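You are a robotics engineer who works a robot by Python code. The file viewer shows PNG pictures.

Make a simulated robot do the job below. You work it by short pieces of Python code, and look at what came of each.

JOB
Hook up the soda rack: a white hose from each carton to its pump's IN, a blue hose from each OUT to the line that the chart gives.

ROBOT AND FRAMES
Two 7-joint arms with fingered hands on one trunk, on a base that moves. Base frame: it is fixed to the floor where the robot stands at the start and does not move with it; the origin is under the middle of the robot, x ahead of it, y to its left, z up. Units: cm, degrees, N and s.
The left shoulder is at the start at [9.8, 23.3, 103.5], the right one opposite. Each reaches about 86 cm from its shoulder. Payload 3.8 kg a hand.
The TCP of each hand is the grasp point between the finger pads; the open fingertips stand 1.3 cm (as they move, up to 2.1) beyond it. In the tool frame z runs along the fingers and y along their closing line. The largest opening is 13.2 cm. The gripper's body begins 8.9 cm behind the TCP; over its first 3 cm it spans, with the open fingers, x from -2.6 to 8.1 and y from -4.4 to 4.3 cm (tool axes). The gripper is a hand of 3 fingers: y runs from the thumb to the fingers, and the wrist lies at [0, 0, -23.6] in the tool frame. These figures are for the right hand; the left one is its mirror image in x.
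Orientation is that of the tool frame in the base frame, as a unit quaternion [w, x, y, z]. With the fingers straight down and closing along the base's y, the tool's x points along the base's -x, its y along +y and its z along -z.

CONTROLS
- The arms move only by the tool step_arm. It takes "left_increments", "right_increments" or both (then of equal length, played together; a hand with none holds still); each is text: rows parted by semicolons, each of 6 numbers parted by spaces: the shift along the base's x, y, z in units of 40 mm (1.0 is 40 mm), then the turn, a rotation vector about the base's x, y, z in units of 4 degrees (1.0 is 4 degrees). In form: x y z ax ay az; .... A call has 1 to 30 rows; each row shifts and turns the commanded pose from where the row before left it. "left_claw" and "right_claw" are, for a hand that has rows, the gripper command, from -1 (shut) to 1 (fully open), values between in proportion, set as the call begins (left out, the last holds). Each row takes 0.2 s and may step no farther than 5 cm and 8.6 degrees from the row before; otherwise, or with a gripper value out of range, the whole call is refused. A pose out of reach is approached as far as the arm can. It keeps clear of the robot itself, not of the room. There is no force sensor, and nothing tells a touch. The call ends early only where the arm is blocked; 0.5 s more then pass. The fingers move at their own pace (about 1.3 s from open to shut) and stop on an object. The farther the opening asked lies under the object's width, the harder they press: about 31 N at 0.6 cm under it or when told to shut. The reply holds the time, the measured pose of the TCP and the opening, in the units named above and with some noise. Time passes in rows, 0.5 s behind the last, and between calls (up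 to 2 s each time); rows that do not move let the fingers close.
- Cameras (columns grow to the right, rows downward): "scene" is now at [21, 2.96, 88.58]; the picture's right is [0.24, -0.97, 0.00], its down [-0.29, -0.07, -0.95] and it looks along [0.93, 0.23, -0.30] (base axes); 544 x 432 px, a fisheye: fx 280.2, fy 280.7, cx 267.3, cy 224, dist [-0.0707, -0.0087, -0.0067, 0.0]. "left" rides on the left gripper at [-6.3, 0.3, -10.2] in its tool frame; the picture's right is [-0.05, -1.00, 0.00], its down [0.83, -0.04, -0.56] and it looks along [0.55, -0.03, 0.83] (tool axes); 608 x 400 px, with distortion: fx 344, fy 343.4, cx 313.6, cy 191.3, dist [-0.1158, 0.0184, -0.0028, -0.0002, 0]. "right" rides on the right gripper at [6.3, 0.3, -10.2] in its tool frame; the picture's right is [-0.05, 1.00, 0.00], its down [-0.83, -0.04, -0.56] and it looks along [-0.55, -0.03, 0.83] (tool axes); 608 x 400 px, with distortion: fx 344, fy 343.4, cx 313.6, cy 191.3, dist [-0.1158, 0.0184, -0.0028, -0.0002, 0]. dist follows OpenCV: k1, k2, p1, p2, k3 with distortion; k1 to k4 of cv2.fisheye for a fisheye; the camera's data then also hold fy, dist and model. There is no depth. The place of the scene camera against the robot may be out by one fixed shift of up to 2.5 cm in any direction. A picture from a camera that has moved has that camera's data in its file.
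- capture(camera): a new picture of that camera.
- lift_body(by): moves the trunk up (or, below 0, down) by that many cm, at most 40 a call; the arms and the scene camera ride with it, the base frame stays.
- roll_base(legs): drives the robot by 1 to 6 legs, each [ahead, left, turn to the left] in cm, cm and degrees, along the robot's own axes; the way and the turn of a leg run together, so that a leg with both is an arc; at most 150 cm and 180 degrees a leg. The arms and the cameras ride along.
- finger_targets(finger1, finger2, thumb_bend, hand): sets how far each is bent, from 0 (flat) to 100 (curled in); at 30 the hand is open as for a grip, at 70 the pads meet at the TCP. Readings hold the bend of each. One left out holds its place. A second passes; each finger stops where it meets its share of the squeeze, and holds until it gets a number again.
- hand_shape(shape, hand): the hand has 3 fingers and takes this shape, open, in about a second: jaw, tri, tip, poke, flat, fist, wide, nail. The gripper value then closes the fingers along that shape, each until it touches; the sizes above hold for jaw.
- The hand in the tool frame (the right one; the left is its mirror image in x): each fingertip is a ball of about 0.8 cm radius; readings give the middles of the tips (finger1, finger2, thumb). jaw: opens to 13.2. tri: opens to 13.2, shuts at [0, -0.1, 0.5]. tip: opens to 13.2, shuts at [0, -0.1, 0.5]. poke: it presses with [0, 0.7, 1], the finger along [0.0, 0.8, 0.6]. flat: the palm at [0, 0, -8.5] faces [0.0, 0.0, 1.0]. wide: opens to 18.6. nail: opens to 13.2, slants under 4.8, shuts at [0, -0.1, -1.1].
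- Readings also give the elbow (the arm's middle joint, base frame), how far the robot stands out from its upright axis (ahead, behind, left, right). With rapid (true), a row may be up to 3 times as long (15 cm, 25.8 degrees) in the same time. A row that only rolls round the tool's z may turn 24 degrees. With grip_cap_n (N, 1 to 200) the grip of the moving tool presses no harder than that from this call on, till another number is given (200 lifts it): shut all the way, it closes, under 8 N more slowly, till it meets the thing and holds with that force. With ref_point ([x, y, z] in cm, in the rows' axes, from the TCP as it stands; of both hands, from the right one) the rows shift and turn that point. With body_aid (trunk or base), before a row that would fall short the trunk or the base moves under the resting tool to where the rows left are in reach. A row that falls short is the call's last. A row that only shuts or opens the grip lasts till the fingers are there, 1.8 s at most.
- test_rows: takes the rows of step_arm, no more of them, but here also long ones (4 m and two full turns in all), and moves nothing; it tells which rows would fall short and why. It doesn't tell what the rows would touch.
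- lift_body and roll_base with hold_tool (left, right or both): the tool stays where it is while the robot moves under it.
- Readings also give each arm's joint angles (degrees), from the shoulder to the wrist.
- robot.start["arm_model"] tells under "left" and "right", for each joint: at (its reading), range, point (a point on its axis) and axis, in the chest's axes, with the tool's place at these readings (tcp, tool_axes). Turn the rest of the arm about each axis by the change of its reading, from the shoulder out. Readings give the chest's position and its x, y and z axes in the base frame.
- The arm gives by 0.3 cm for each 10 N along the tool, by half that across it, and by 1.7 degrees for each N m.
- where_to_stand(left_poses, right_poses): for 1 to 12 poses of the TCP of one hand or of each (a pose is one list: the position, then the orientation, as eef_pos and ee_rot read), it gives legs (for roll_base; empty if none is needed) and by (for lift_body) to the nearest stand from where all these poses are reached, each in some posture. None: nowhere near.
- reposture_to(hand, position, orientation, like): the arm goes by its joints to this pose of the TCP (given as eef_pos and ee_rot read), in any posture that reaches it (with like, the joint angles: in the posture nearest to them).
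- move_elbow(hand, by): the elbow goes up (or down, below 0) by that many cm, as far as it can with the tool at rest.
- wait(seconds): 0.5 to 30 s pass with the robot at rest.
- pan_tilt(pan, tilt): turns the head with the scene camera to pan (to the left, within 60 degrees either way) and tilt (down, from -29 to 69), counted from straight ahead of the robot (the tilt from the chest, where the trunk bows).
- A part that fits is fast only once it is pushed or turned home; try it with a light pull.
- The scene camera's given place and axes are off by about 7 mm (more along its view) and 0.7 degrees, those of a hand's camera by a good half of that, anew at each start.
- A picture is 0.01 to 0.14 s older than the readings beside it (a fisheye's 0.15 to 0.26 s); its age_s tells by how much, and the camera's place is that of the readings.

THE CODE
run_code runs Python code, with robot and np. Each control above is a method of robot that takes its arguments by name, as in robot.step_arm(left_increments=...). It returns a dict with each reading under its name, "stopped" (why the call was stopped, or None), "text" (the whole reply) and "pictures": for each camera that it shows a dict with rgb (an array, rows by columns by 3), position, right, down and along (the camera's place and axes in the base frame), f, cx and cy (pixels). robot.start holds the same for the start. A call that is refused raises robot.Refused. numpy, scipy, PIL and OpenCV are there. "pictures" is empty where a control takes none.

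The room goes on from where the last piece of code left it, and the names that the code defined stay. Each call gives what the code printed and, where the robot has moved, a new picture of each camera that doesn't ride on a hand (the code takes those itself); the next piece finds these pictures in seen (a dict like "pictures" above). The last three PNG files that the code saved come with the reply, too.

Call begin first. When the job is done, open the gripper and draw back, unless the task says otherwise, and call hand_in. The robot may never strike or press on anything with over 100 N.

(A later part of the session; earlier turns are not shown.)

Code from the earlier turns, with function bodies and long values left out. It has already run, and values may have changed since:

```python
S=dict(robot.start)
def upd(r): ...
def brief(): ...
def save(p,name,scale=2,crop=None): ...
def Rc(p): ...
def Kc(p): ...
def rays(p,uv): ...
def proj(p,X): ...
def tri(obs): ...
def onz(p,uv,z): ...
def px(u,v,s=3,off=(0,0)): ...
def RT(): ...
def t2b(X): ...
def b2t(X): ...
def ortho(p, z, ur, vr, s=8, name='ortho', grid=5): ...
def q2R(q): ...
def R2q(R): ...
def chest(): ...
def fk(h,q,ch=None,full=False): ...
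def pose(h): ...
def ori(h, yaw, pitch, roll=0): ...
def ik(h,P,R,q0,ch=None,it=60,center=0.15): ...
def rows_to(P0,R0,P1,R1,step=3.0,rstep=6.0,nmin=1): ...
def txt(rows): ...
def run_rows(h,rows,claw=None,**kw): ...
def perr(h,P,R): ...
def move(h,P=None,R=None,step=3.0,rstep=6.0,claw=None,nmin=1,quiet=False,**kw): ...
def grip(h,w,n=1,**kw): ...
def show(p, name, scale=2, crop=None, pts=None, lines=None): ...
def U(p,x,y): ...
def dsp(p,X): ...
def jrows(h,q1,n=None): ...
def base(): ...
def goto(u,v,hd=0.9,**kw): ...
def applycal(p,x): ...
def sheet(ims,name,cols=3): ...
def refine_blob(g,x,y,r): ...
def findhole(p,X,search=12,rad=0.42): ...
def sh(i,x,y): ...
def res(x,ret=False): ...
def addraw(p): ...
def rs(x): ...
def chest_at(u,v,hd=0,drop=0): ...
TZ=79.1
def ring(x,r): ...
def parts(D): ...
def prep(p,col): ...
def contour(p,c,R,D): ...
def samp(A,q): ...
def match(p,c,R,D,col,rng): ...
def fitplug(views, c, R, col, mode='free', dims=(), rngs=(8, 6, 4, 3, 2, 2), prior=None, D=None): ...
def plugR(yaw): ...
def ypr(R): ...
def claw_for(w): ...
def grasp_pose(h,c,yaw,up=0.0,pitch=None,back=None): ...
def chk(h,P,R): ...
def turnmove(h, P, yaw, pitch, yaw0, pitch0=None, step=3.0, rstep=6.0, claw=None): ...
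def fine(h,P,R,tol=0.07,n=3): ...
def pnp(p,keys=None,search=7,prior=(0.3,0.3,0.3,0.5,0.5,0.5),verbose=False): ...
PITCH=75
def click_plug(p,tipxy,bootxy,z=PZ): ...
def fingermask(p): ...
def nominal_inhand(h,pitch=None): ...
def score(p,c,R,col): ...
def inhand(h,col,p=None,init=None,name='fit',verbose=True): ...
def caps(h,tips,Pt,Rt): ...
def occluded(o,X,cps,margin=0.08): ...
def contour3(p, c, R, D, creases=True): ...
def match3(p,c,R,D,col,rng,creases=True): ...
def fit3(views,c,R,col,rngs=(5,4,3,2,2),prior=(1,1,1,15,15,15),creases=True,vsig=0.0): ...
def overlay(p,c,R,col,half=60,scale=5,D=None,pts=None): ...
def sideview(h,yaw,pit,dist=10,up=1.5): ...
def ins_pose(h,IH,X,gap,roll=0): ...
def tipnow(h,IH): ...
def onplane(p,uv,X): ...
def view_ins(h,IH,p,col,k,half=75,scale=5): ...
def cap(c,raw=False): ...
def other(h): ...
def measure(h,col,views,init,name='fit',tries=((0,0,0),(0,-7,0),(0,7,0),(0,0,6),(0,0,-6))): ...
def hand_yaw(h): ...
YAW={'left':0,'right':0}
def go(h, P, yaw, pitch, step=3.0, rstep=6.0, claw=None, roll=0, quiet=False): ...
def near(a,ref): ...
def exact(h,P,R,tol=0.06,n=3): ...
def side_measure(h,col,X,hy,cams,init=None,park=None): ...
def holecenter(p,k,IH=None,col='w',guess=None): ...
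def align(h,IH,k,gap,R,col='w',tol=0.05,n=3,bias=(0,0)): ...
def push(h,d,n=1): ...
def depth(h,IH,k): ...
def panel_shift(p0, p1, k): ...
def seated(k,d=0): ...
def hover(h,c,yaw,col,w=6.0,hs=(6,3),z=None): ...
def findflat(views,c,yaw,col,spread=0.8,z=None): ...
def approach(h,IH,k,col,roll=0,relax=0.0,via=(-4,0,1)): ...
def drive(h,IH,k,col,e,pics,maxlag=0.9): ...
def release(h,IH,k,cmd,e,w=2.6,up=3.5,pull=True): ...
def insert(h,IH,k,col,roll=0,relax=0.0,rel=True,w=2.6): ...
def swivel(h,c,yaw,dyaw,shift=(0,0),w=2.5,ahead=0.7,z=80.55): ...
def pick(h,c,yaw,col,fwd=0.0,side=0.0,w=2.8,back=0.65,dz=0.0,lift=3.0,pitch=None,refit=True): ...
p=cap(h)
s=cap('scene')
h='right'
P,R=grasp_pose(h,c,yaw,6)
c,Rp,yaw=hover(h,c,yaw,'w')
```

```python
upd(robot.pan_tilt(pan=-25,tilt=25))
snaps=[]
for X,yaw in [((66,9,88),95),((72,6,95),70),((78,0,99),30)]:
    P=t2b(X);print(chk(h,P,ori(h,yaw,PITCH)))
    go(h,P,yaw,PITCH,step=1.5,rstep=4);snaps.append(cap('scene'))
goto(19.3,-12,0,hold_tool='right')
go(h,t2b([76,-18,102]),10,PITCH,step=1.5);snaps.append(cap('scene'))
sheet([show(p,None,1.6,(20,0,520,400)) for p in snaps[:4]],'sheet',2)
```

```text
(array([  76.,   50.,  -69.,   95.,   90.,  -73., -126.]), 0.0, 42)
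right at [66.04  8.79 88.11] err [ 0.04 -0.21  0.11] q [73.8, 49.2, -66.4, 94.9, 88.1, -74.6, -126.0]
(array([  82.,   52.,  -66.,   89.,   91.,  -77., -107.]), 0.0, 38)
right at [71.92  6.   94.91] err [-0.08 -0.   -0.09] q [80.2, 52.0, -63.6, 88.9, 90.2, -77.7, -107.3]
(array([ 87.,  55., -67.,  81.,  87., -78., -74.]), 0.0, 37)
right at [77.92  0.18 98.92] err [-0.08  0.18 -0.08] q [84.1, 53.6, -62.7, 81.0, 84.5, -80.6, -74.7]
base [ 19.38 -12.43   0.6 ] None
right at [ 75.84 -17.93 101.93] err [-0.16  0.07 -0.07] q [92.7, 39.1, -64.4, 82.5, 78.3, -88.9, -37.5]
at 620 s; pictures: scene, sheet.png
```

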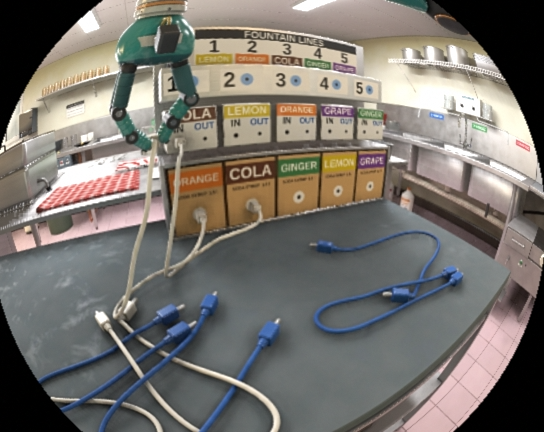

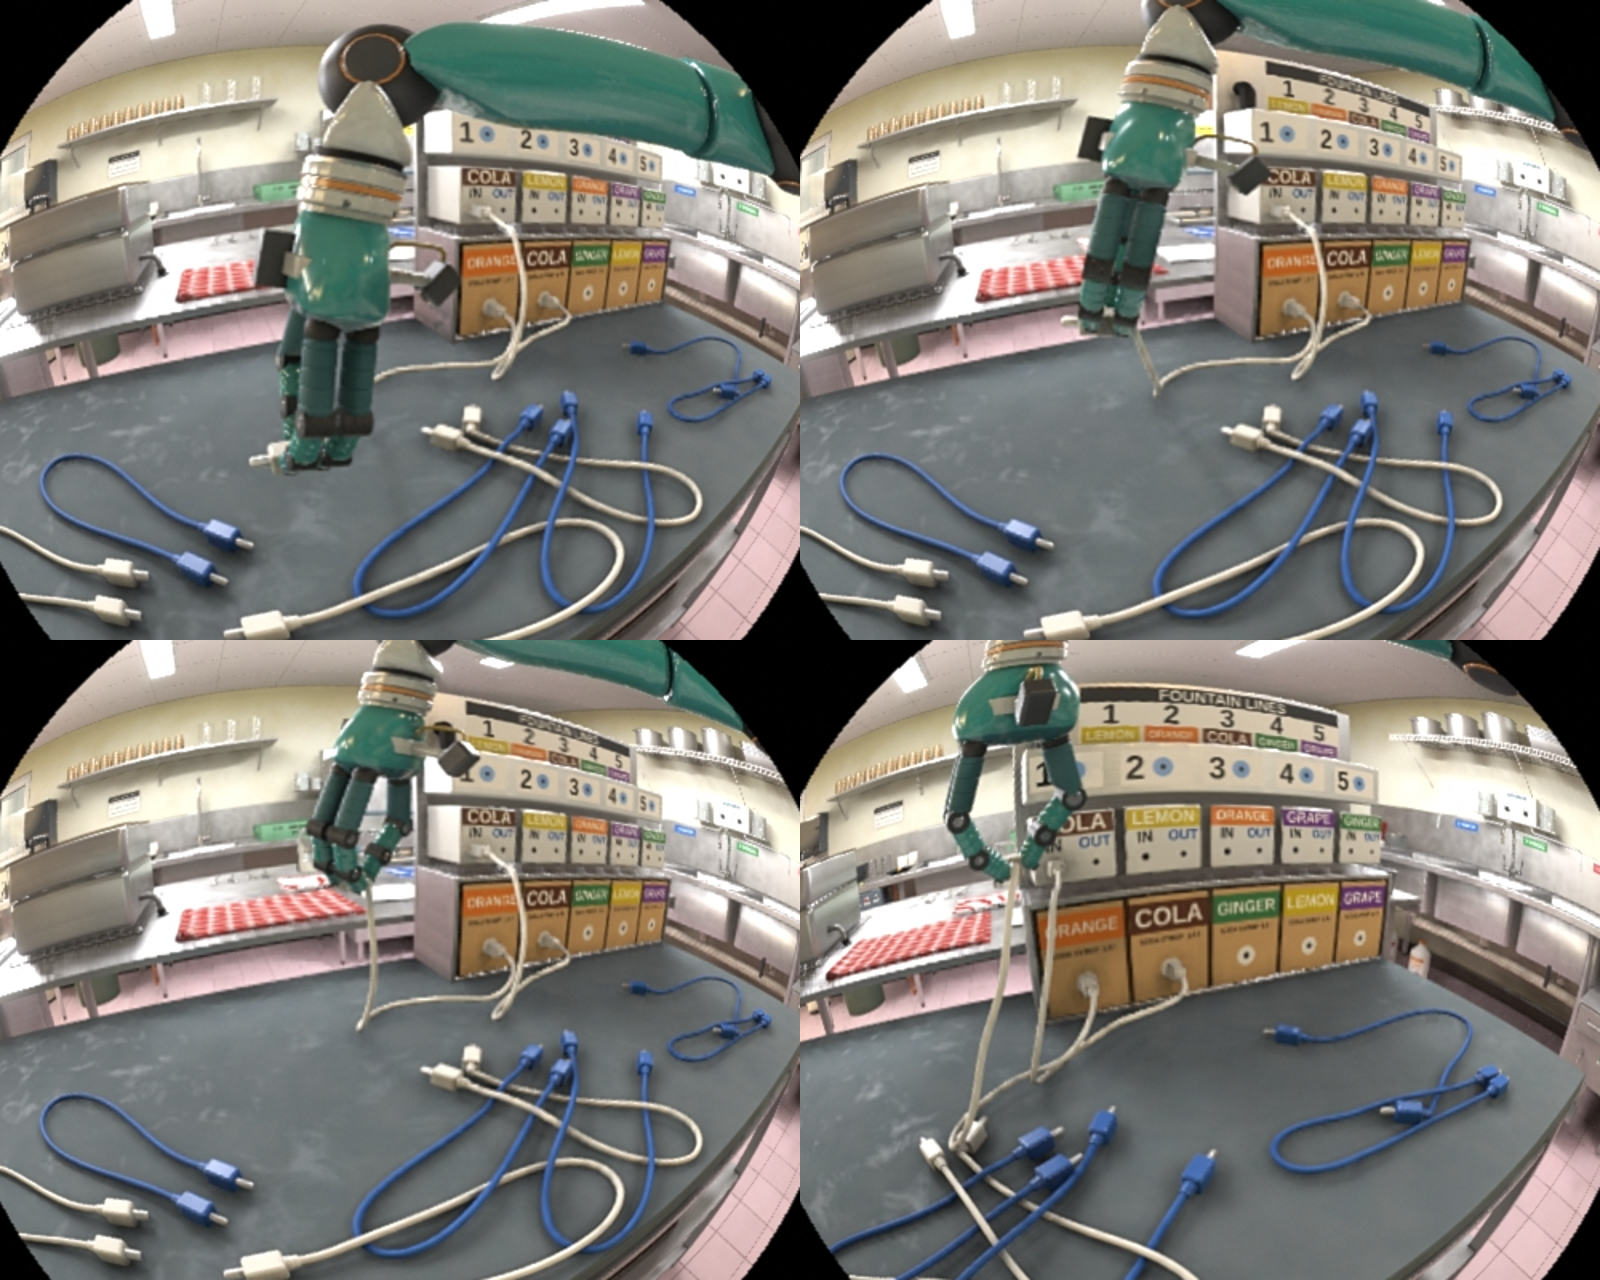

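```python
go(h,t2b([78,-30,101]),10,PITCH,step=1.5,quiet=True)
goto(19.3,-24,22,hold_tool='right')
YAW['left']=22
print(b2t(pose('left')[0]))
go('left',t2b([54,6,106]),0,70,quiet=True)
upd(robot.pan_tilt(pan=-35,tilt=20))
IH,views=side_measure('right','w',(77,-32,101),30,[(-64,50,10,2),(-72,62,9,3)])
go('left',t2b([52,6,104]),0,70,claw=0,quiet=True)
```

```text
base [ 19.79 -23.87  22.2 ] None
[ 43.41  17.77 105.89]
  sc 0.81 c [-0.74 -0.07  1.03] tip [-3.46 -0.36  1.58] ypr [-6.02 -3.43 -4.55] off 0.07
  sc 0.80 c [-0.74 -0.07  1.03] tip [-3.46 -0.36  1.58] ypr [-6.05 -3.47 -4.41] off 0.07
  sc 0.80 c [-0.74 -0.07  1.03] tip [-3.46 -0.36  1.58] ypr [-6.04 -3.47 -4.53] off 0.07
at 642 s; pictures: scene, fit.png
```

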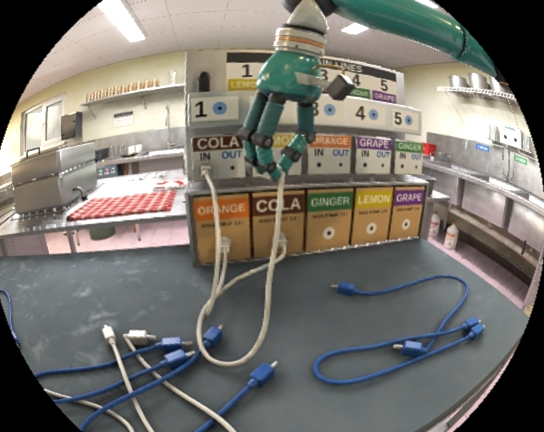

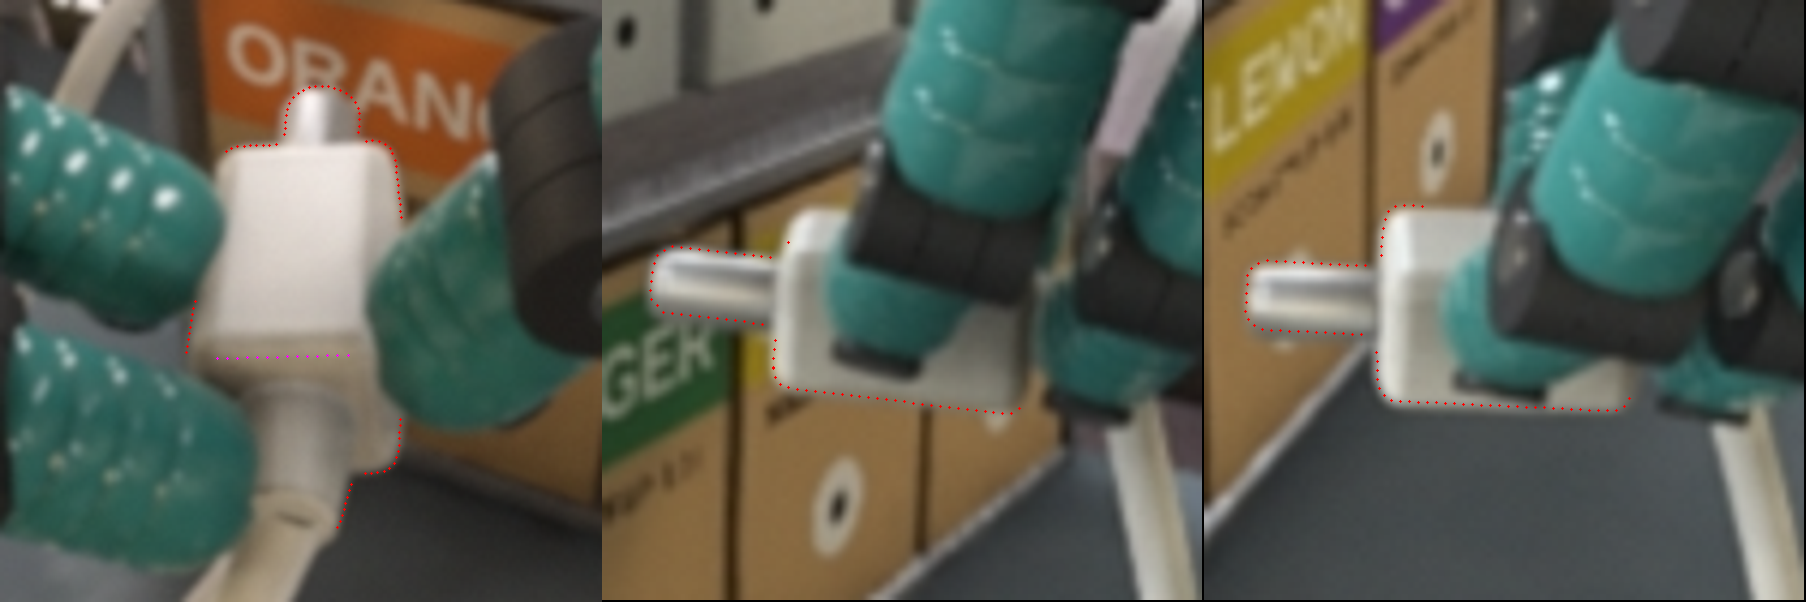

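```python
go(h,t2b([82,-38,104]),10,PITCH,step=1.5,quiet=True)
st=insert('right',IH,'I3','w',relax=1.0);print(st)
```

```text
gap 1.38  dv 0.12 dz 0.04 | hole off [-0.06 -0.06] r 0.45 con 76 n 45
  gap 1.29  dv -0.07 dz 0.03 | hole off [0.03 0.08] r 0.45 con 76 n 41
  gap 0.62  dv 0.04 dz 0.02 | hole off [ 0.1 -0.1] r 0.46 con 70 n 27
  cmd 0.10 [ 0.05 -0.04 -0.05]
  cmd 0.50 [ 0.4  -0.06 -0.07]
  cmd 0.80 [ 0.73  0.01 -0.04]
  cmd 1.10 [ 0.74 -0.06 -0.11]
  cmd 1.40 [ 0.99 -0.06 -0.05]
  cmd 1.70 [ 1.34 -0.02 -0.12]
  cmd 2.00 [ 1.45 -0.08  0.01]
  cmd 2.30 [ 1.45 -0.13  0.06]
  cmd 2.39 [ 1.46 -0.01  0.03]
  after light pull [ 1.33 -0.06  0.03]
(True, np.float64(2.393608087434512), array([ 1.46, -0.01,  0.03]))
at 658 s; pictures: scene, ins.png
```

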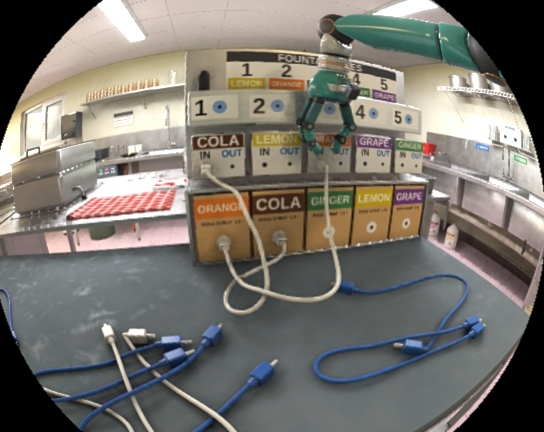

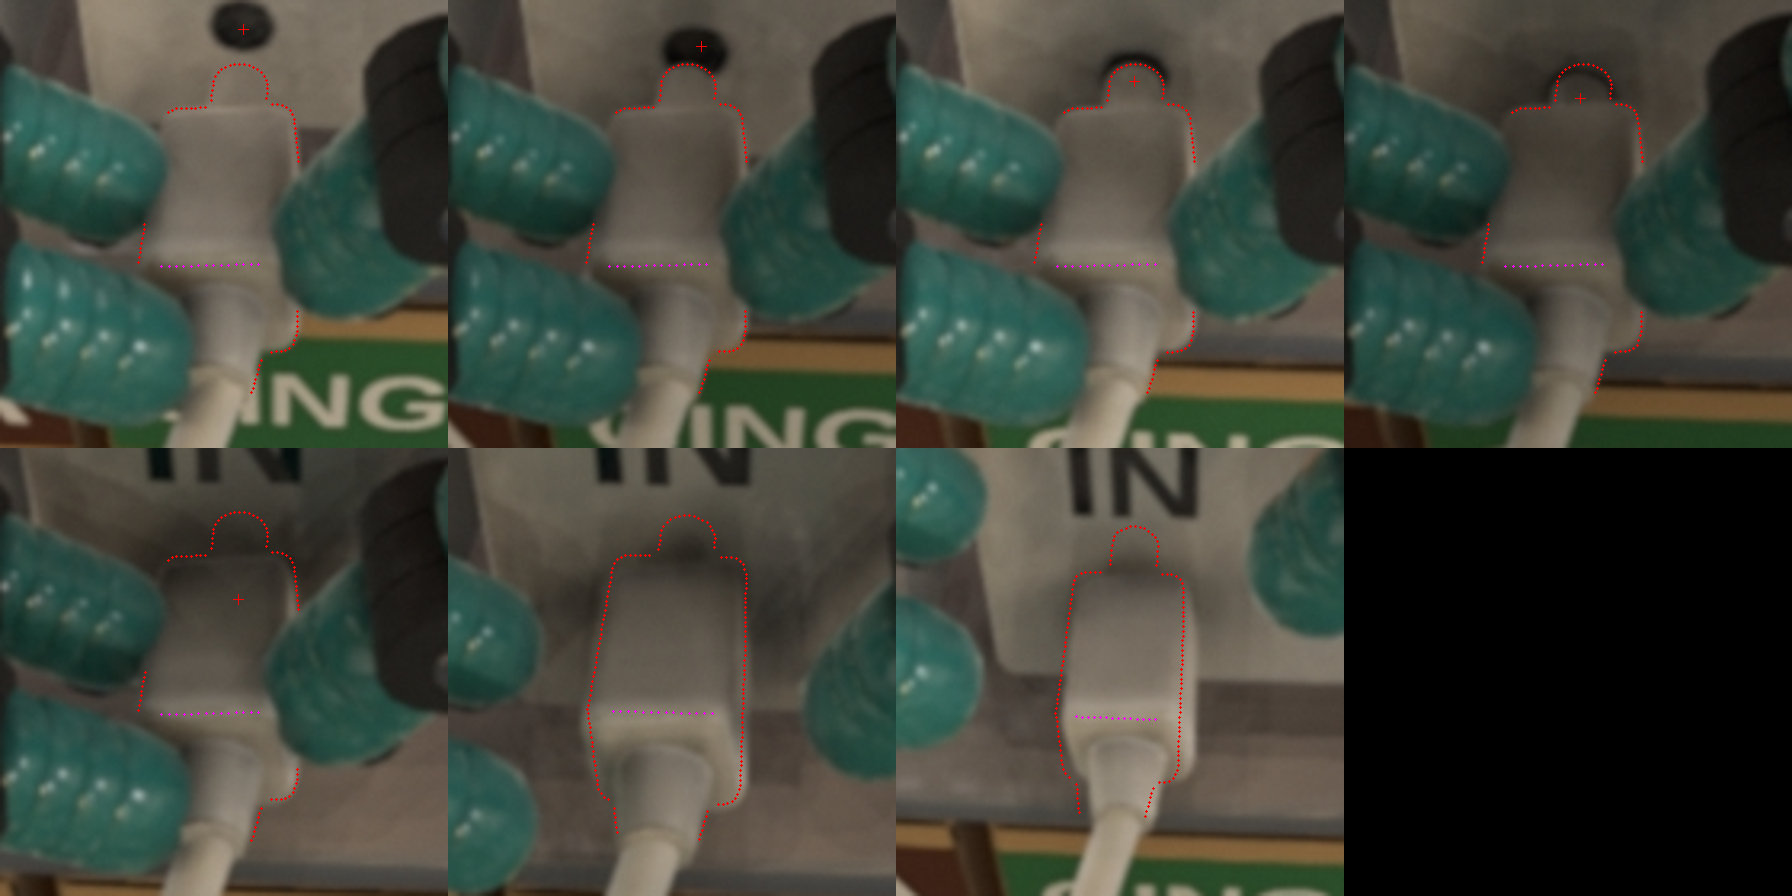

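```python
def drive(h,IH,k,col,e,pics,maxlag=0.92):
    cmd=e[0]
    push(h,[0.1-cmd,-e[1]*.5,-e[2]*.5]);cmd=0.1
    p,e=depth(h,IH,k);print('  cmd %.2f'%cmd,e);pics.append(p)
    push(h,[0.4,0,0]);cmd+=0.4
    p,e=depth(h,IH,k);print('  cmd %.2f'%cmd,e);pics.append(p)
    if e[0]<0.24:
        push(h,[0.15,0,0]);cmd+=0.15
        p,e=depth(h,IH,k);print('  cmd %.2f'%cmd,e);pics[-1]=p
        if e[0]<0.24:
            push(h,[-cmd-0.6,0,0]);print('NOT ENTERED');return False,cmd,e
    while True:
        lag=cmd-e[0]
        if lag>maxlag-0.05 or cmd>2.4 or (e[0]>1.28 and lag>0.68): break
        d=min(0.3,maxlag-lag+0.04);push(h,[d,0,0]);cmd+=d
        p,e=depth(h,IH,k);print('  cmd %.2f'%cmd,e)
    pics.append(p)
    return True,cmd,e
def sync():
    for h in('left','right'):
        R=pose(h)[1];y=b2t(R[:,1])*(1 if h=='right' else -1)   # points to the hand's left
        YAW[h]=near(np.degrees(np.arctan2(y[1],y[0]))-90,YAW[h])
_goto=goto
def goto(u,v,hd=0,**kw):
    b0=base()[2];_goto(u,v,hd,**kw);d=base()[2]-b0
    for h in('left','right'):
        if kw.get('hold_tool') not in (h,'both'): YAW[h]+=d
    sync()
def park(h,z=106,fw=38,side=26):
    b=base();a=np.radians(b[2]);s=1 if h=='left' else -1
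    X=[b[0]+fw*np.cos(a)-s*side*np.sin(a),b[1]+fw*np.sin(a)+s*side*np.cos(a),z]
    go(h,t2b(X),b[2],70,claw=0,quiet=True)
go('right',t2b([84,-46,110]),6,76,step=2,quiet=True)
park('right');park('left')
goto(17,-52,-10)
h='left'
go(h,t2b([57,-50,92]),-90,85,claw=claw_for(10))
p=cap(h);show(p,'l',2)
upd(robot.pan_tilt(pan=10,tilt=35))
```

```text
base [ 17.06 -51.74 -10.1 ] None
left at [ 57.15 -49.98  91.98] err [ 0.15  0.02 -0.02] q [88.6, 52.7, -80.3, 114.1, 88.5, -75.3, -90.1]
at 672 s; pictures: scene, l.png
```

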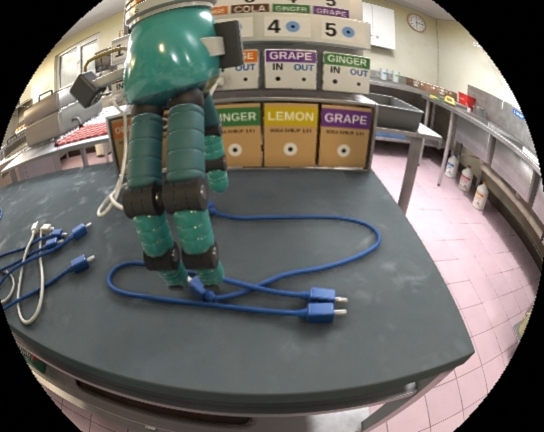

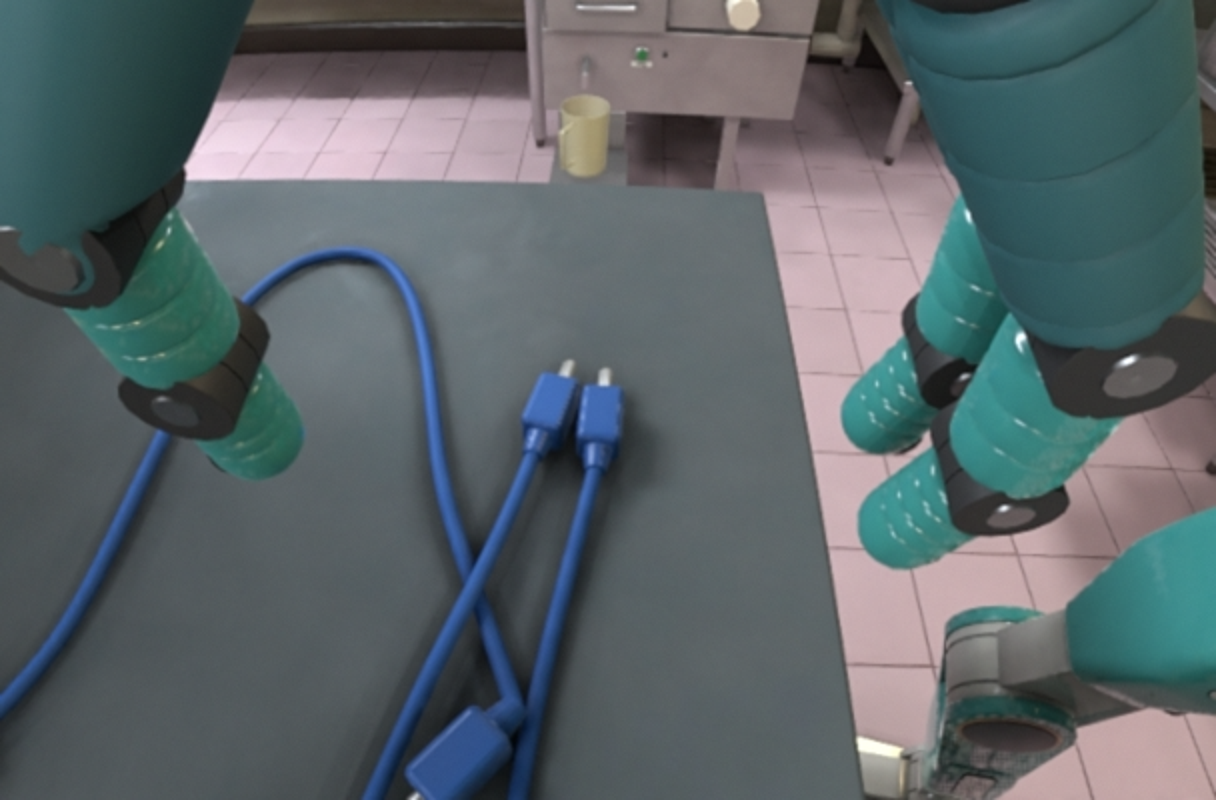

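```python
def nudge(h,pts,yaw,tool='thumb',w=7,z=80.08,pitch=88,step=0.7):
    # moves one fingertip along table points
    go(h,pose(h)[0],yaw,pitch,claw=claw_for(w),quiet=True);grip(h,claw_for(w),n=2)
    R=ori(h,yaw,pitch);T=np.array(S[h+'_fingertips']);t=T[2] if tool=='thumb' else T[:2].mean(0)
    Ps=[t2b([x[0],x[1],z])-R@t for x in pts]
    for P in (Ps[0],Ps[-1]):
        q,e,m=chk(h,P,R)
        if e>0.2: raise RuntimeError('reach %s'%q)
    go(h,Ps[0]+[0,0,2.5],yaw,pitch,quiet=True);cap(h);move(h,Ps[0],R,step=0.7,quiet=True);pa=cap(h)
    for P in Ps[1:]: move(h,P,R,step=step,quiet=True)
    pb=cap(h);move(h,Ps[-1]+[0,0,3],R,step=1,quiet=True)
    sheet([show(q,None,1.3) for q in(pa,pb)],'nudge',2)
a=b2t(onz(p,U(p,505,525),79.6)[0]);b=b2t(onz(p,U(p,578,535),79.6)[0]);print(a,b)
m=(a+b)/2
nudge(h,[m[:2],m[:2]+[4.0,-1.0]],-97,w=5)
go(h,t2b([58,-54,88]),-97,80,claw=claw_for(8),quiet=True)
p=cap(h);show(p,'l',2)
```

```text
[ 60.11 -55.08  79.6 ] [ 57.43 -54.84  79.6 ]
at 680 s; pictures: scene, nudge.png, l.png
```

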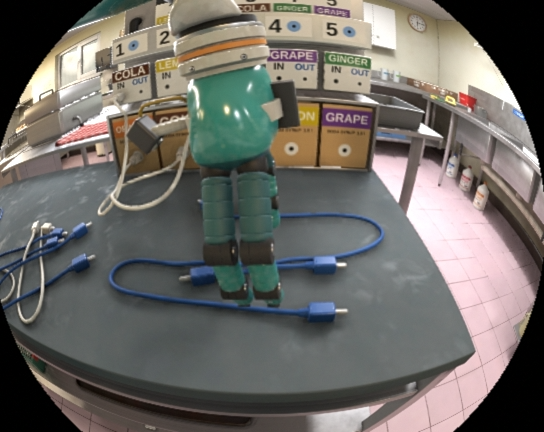

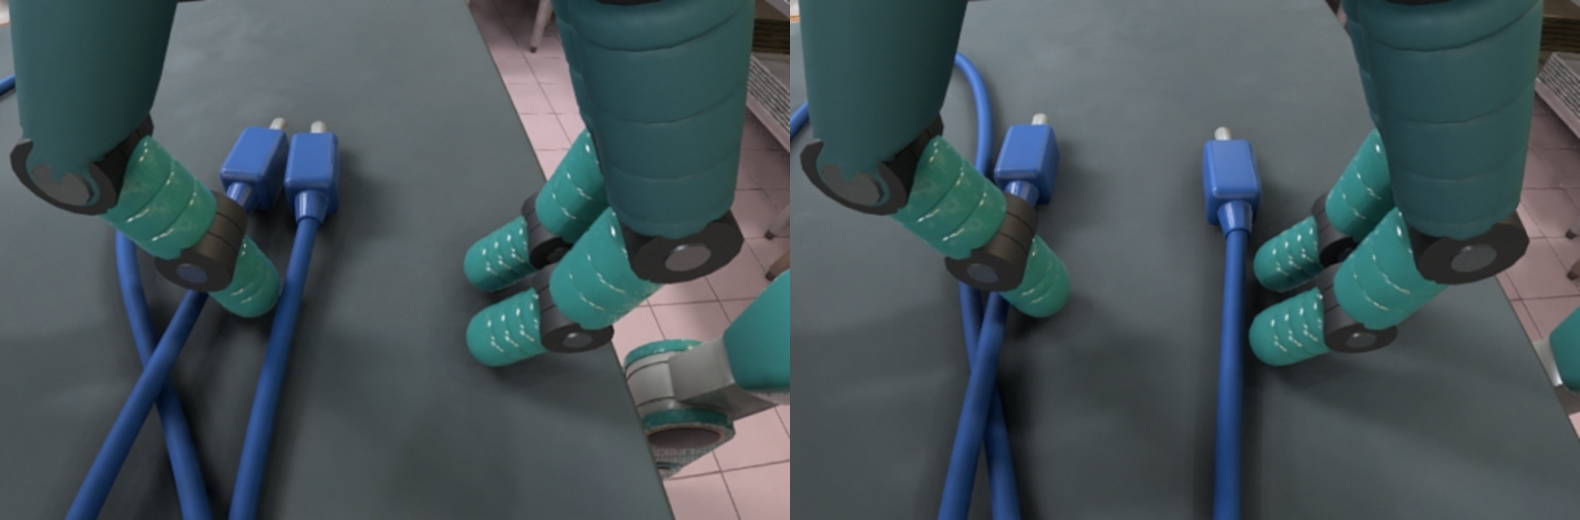

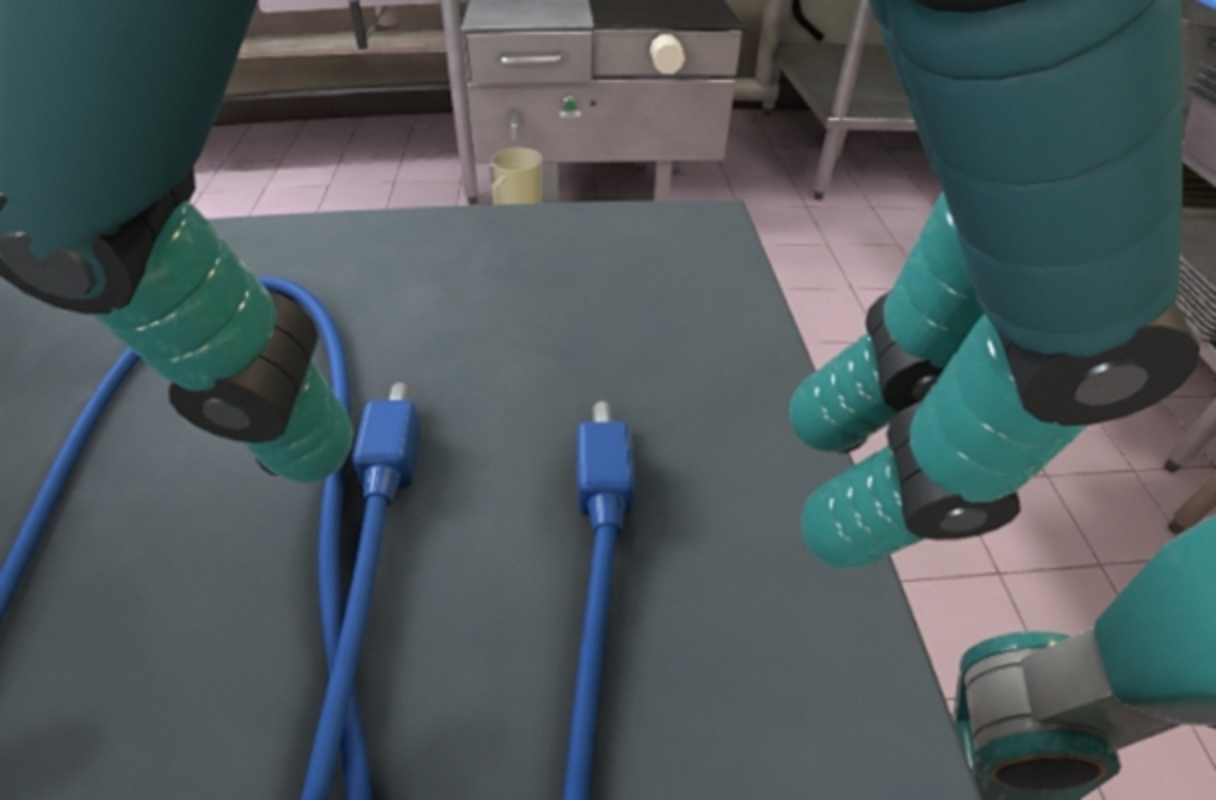

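```python
c,yaw=click_plug(p,(601,406),(606,528))
c,Rp,yaw=hover(h,c,yaw,'b')
va,vb,vc=pick(h,c,yaw,'b')
```

```text
click [ 56.82 -59.72  80.  ] -92.3 len 5.01
  view [ 56.95 -59.88  79.83] [-92.39   1.79  86.41] sc 0.82
  view [ 56.92 -59.76  80.  ] [-92.03   0.14  -1.82] sc 0.77
q [80.6, 39.2, -82.7, 103.0, 78.0, -62.7, -90.8]
  view [ 56.87 -59.76  79.94] [-91.6    0.53   1.16] sc 0.75
  correction (fwd,left,up) [-0.18 -0.02 -0.11] yaw 0.9
  view [ 56.91 -59.72  79.95] [-91.39   1.07   1.44] sc 0.73
  correction (fwd,left,up) [-0.04 -0.01 -0.01] yaw 0.2
closed [[-1.16, 1.43, 0.4], [1.18, 1.62, 0.52], [-0.02, -1.13, 0.34]] 1.2
at 689 s; pictures: scene, fit.png, pick.png
```

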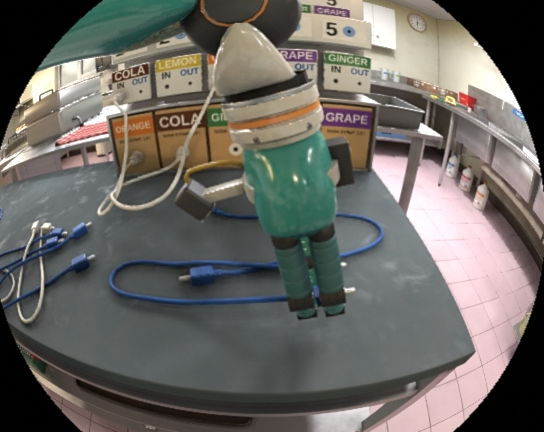

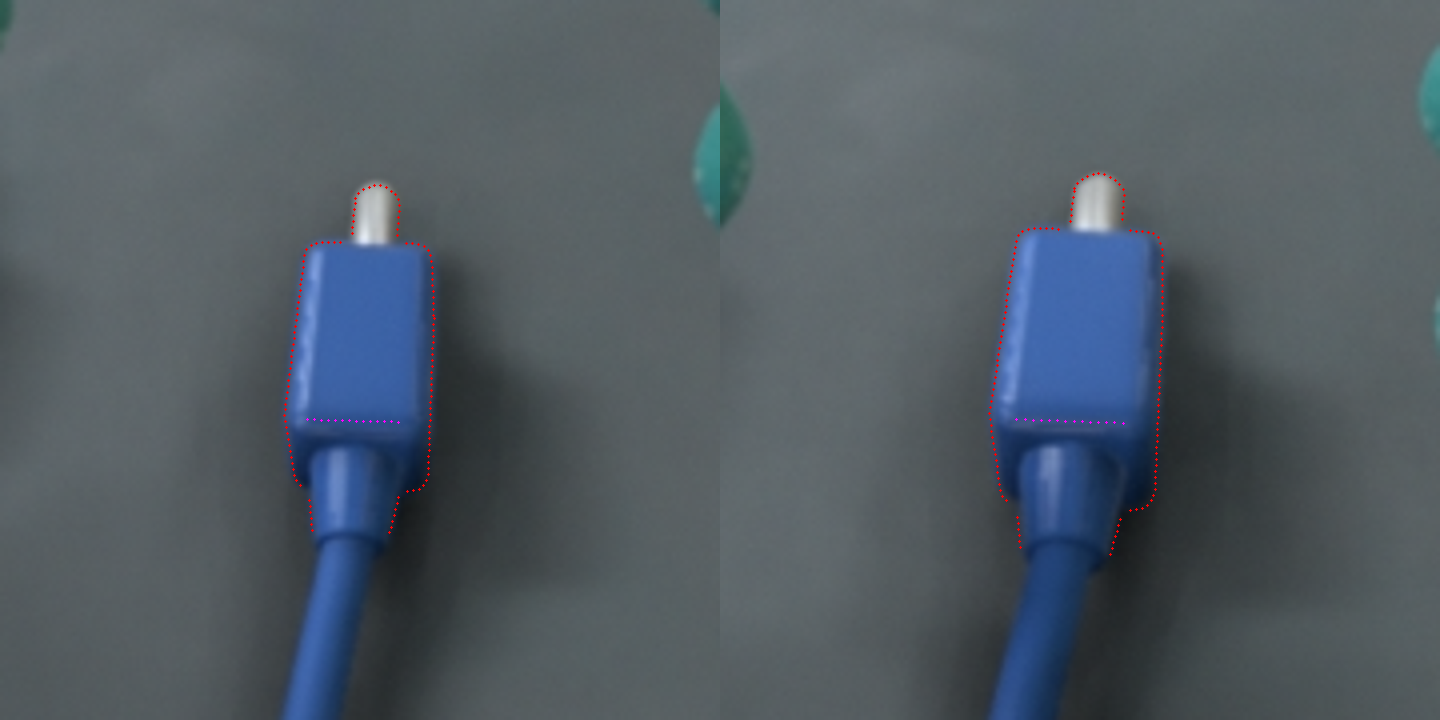

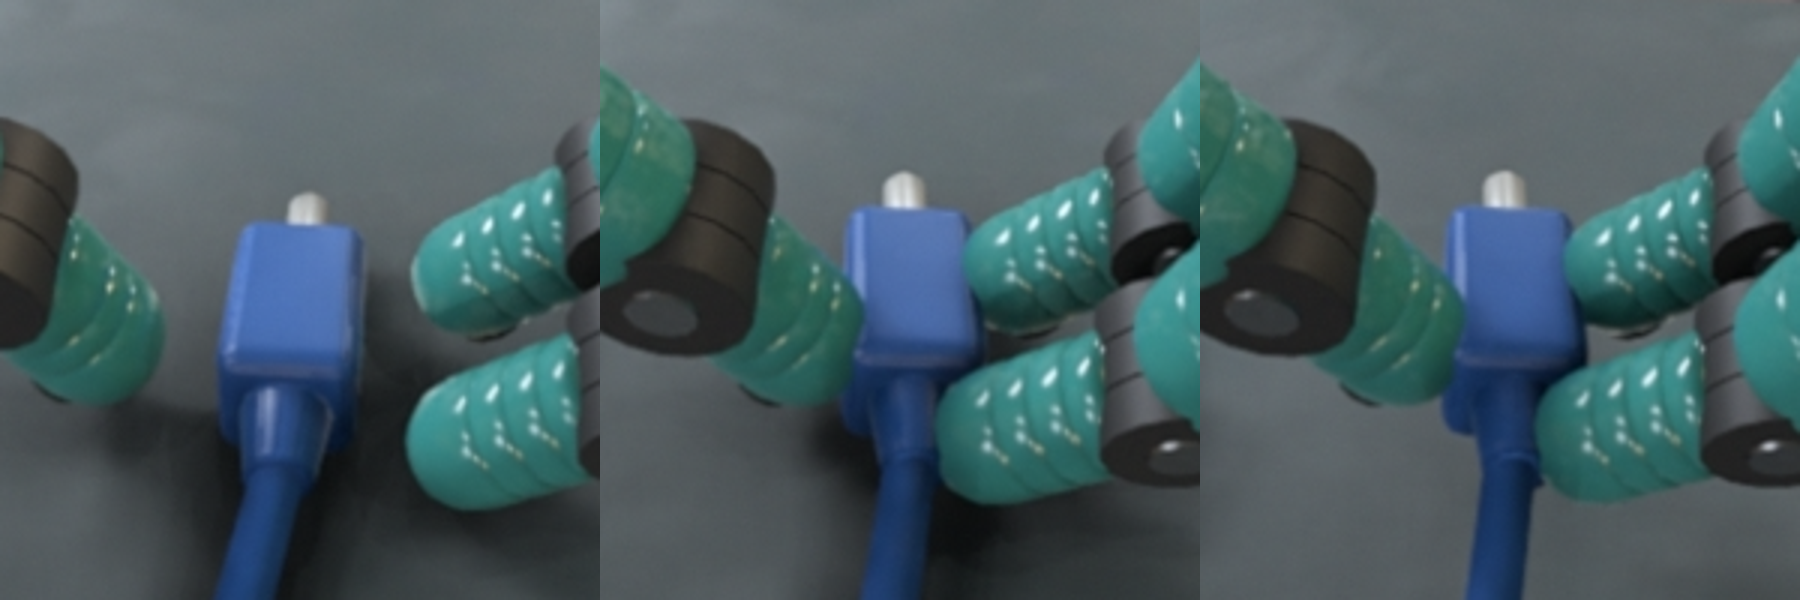

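```python
upd(robot.pan_tilt(pan=15,tilt=20))
snaps=[]
for X,yaw,pit in [((60,-58,95),-85,75),((64,-52,110),-70,65),((68,-48,125),-40,50),((70,-46,138),-10,35)]:
    P=t2b(X);q,e,m=chk(h,P,ori(h,yaw,pit));print(q,e,m)
    go(h,P,yaw,pit,step=1.5,rstep=4,quiet=True)
    snaps.append(cap('scene'))
sheet([show(p,None,1.4,(20,0,520,432)) for p in snaps[:4]],'sheet',2)
```

```text
[ 90.  46. -76. 105.  90. -70. -87.] 0.0 39
[ 96.  63. -64. 109. 101. -73. -82.] 0.0 35
[108.  72. -61. 108.  95. -75. -54.] 0.0 36
[128.  67. -68. 102.  80. -89. -26.] 0.0 26
at 701 s; pictures: scene, sheet.png
```

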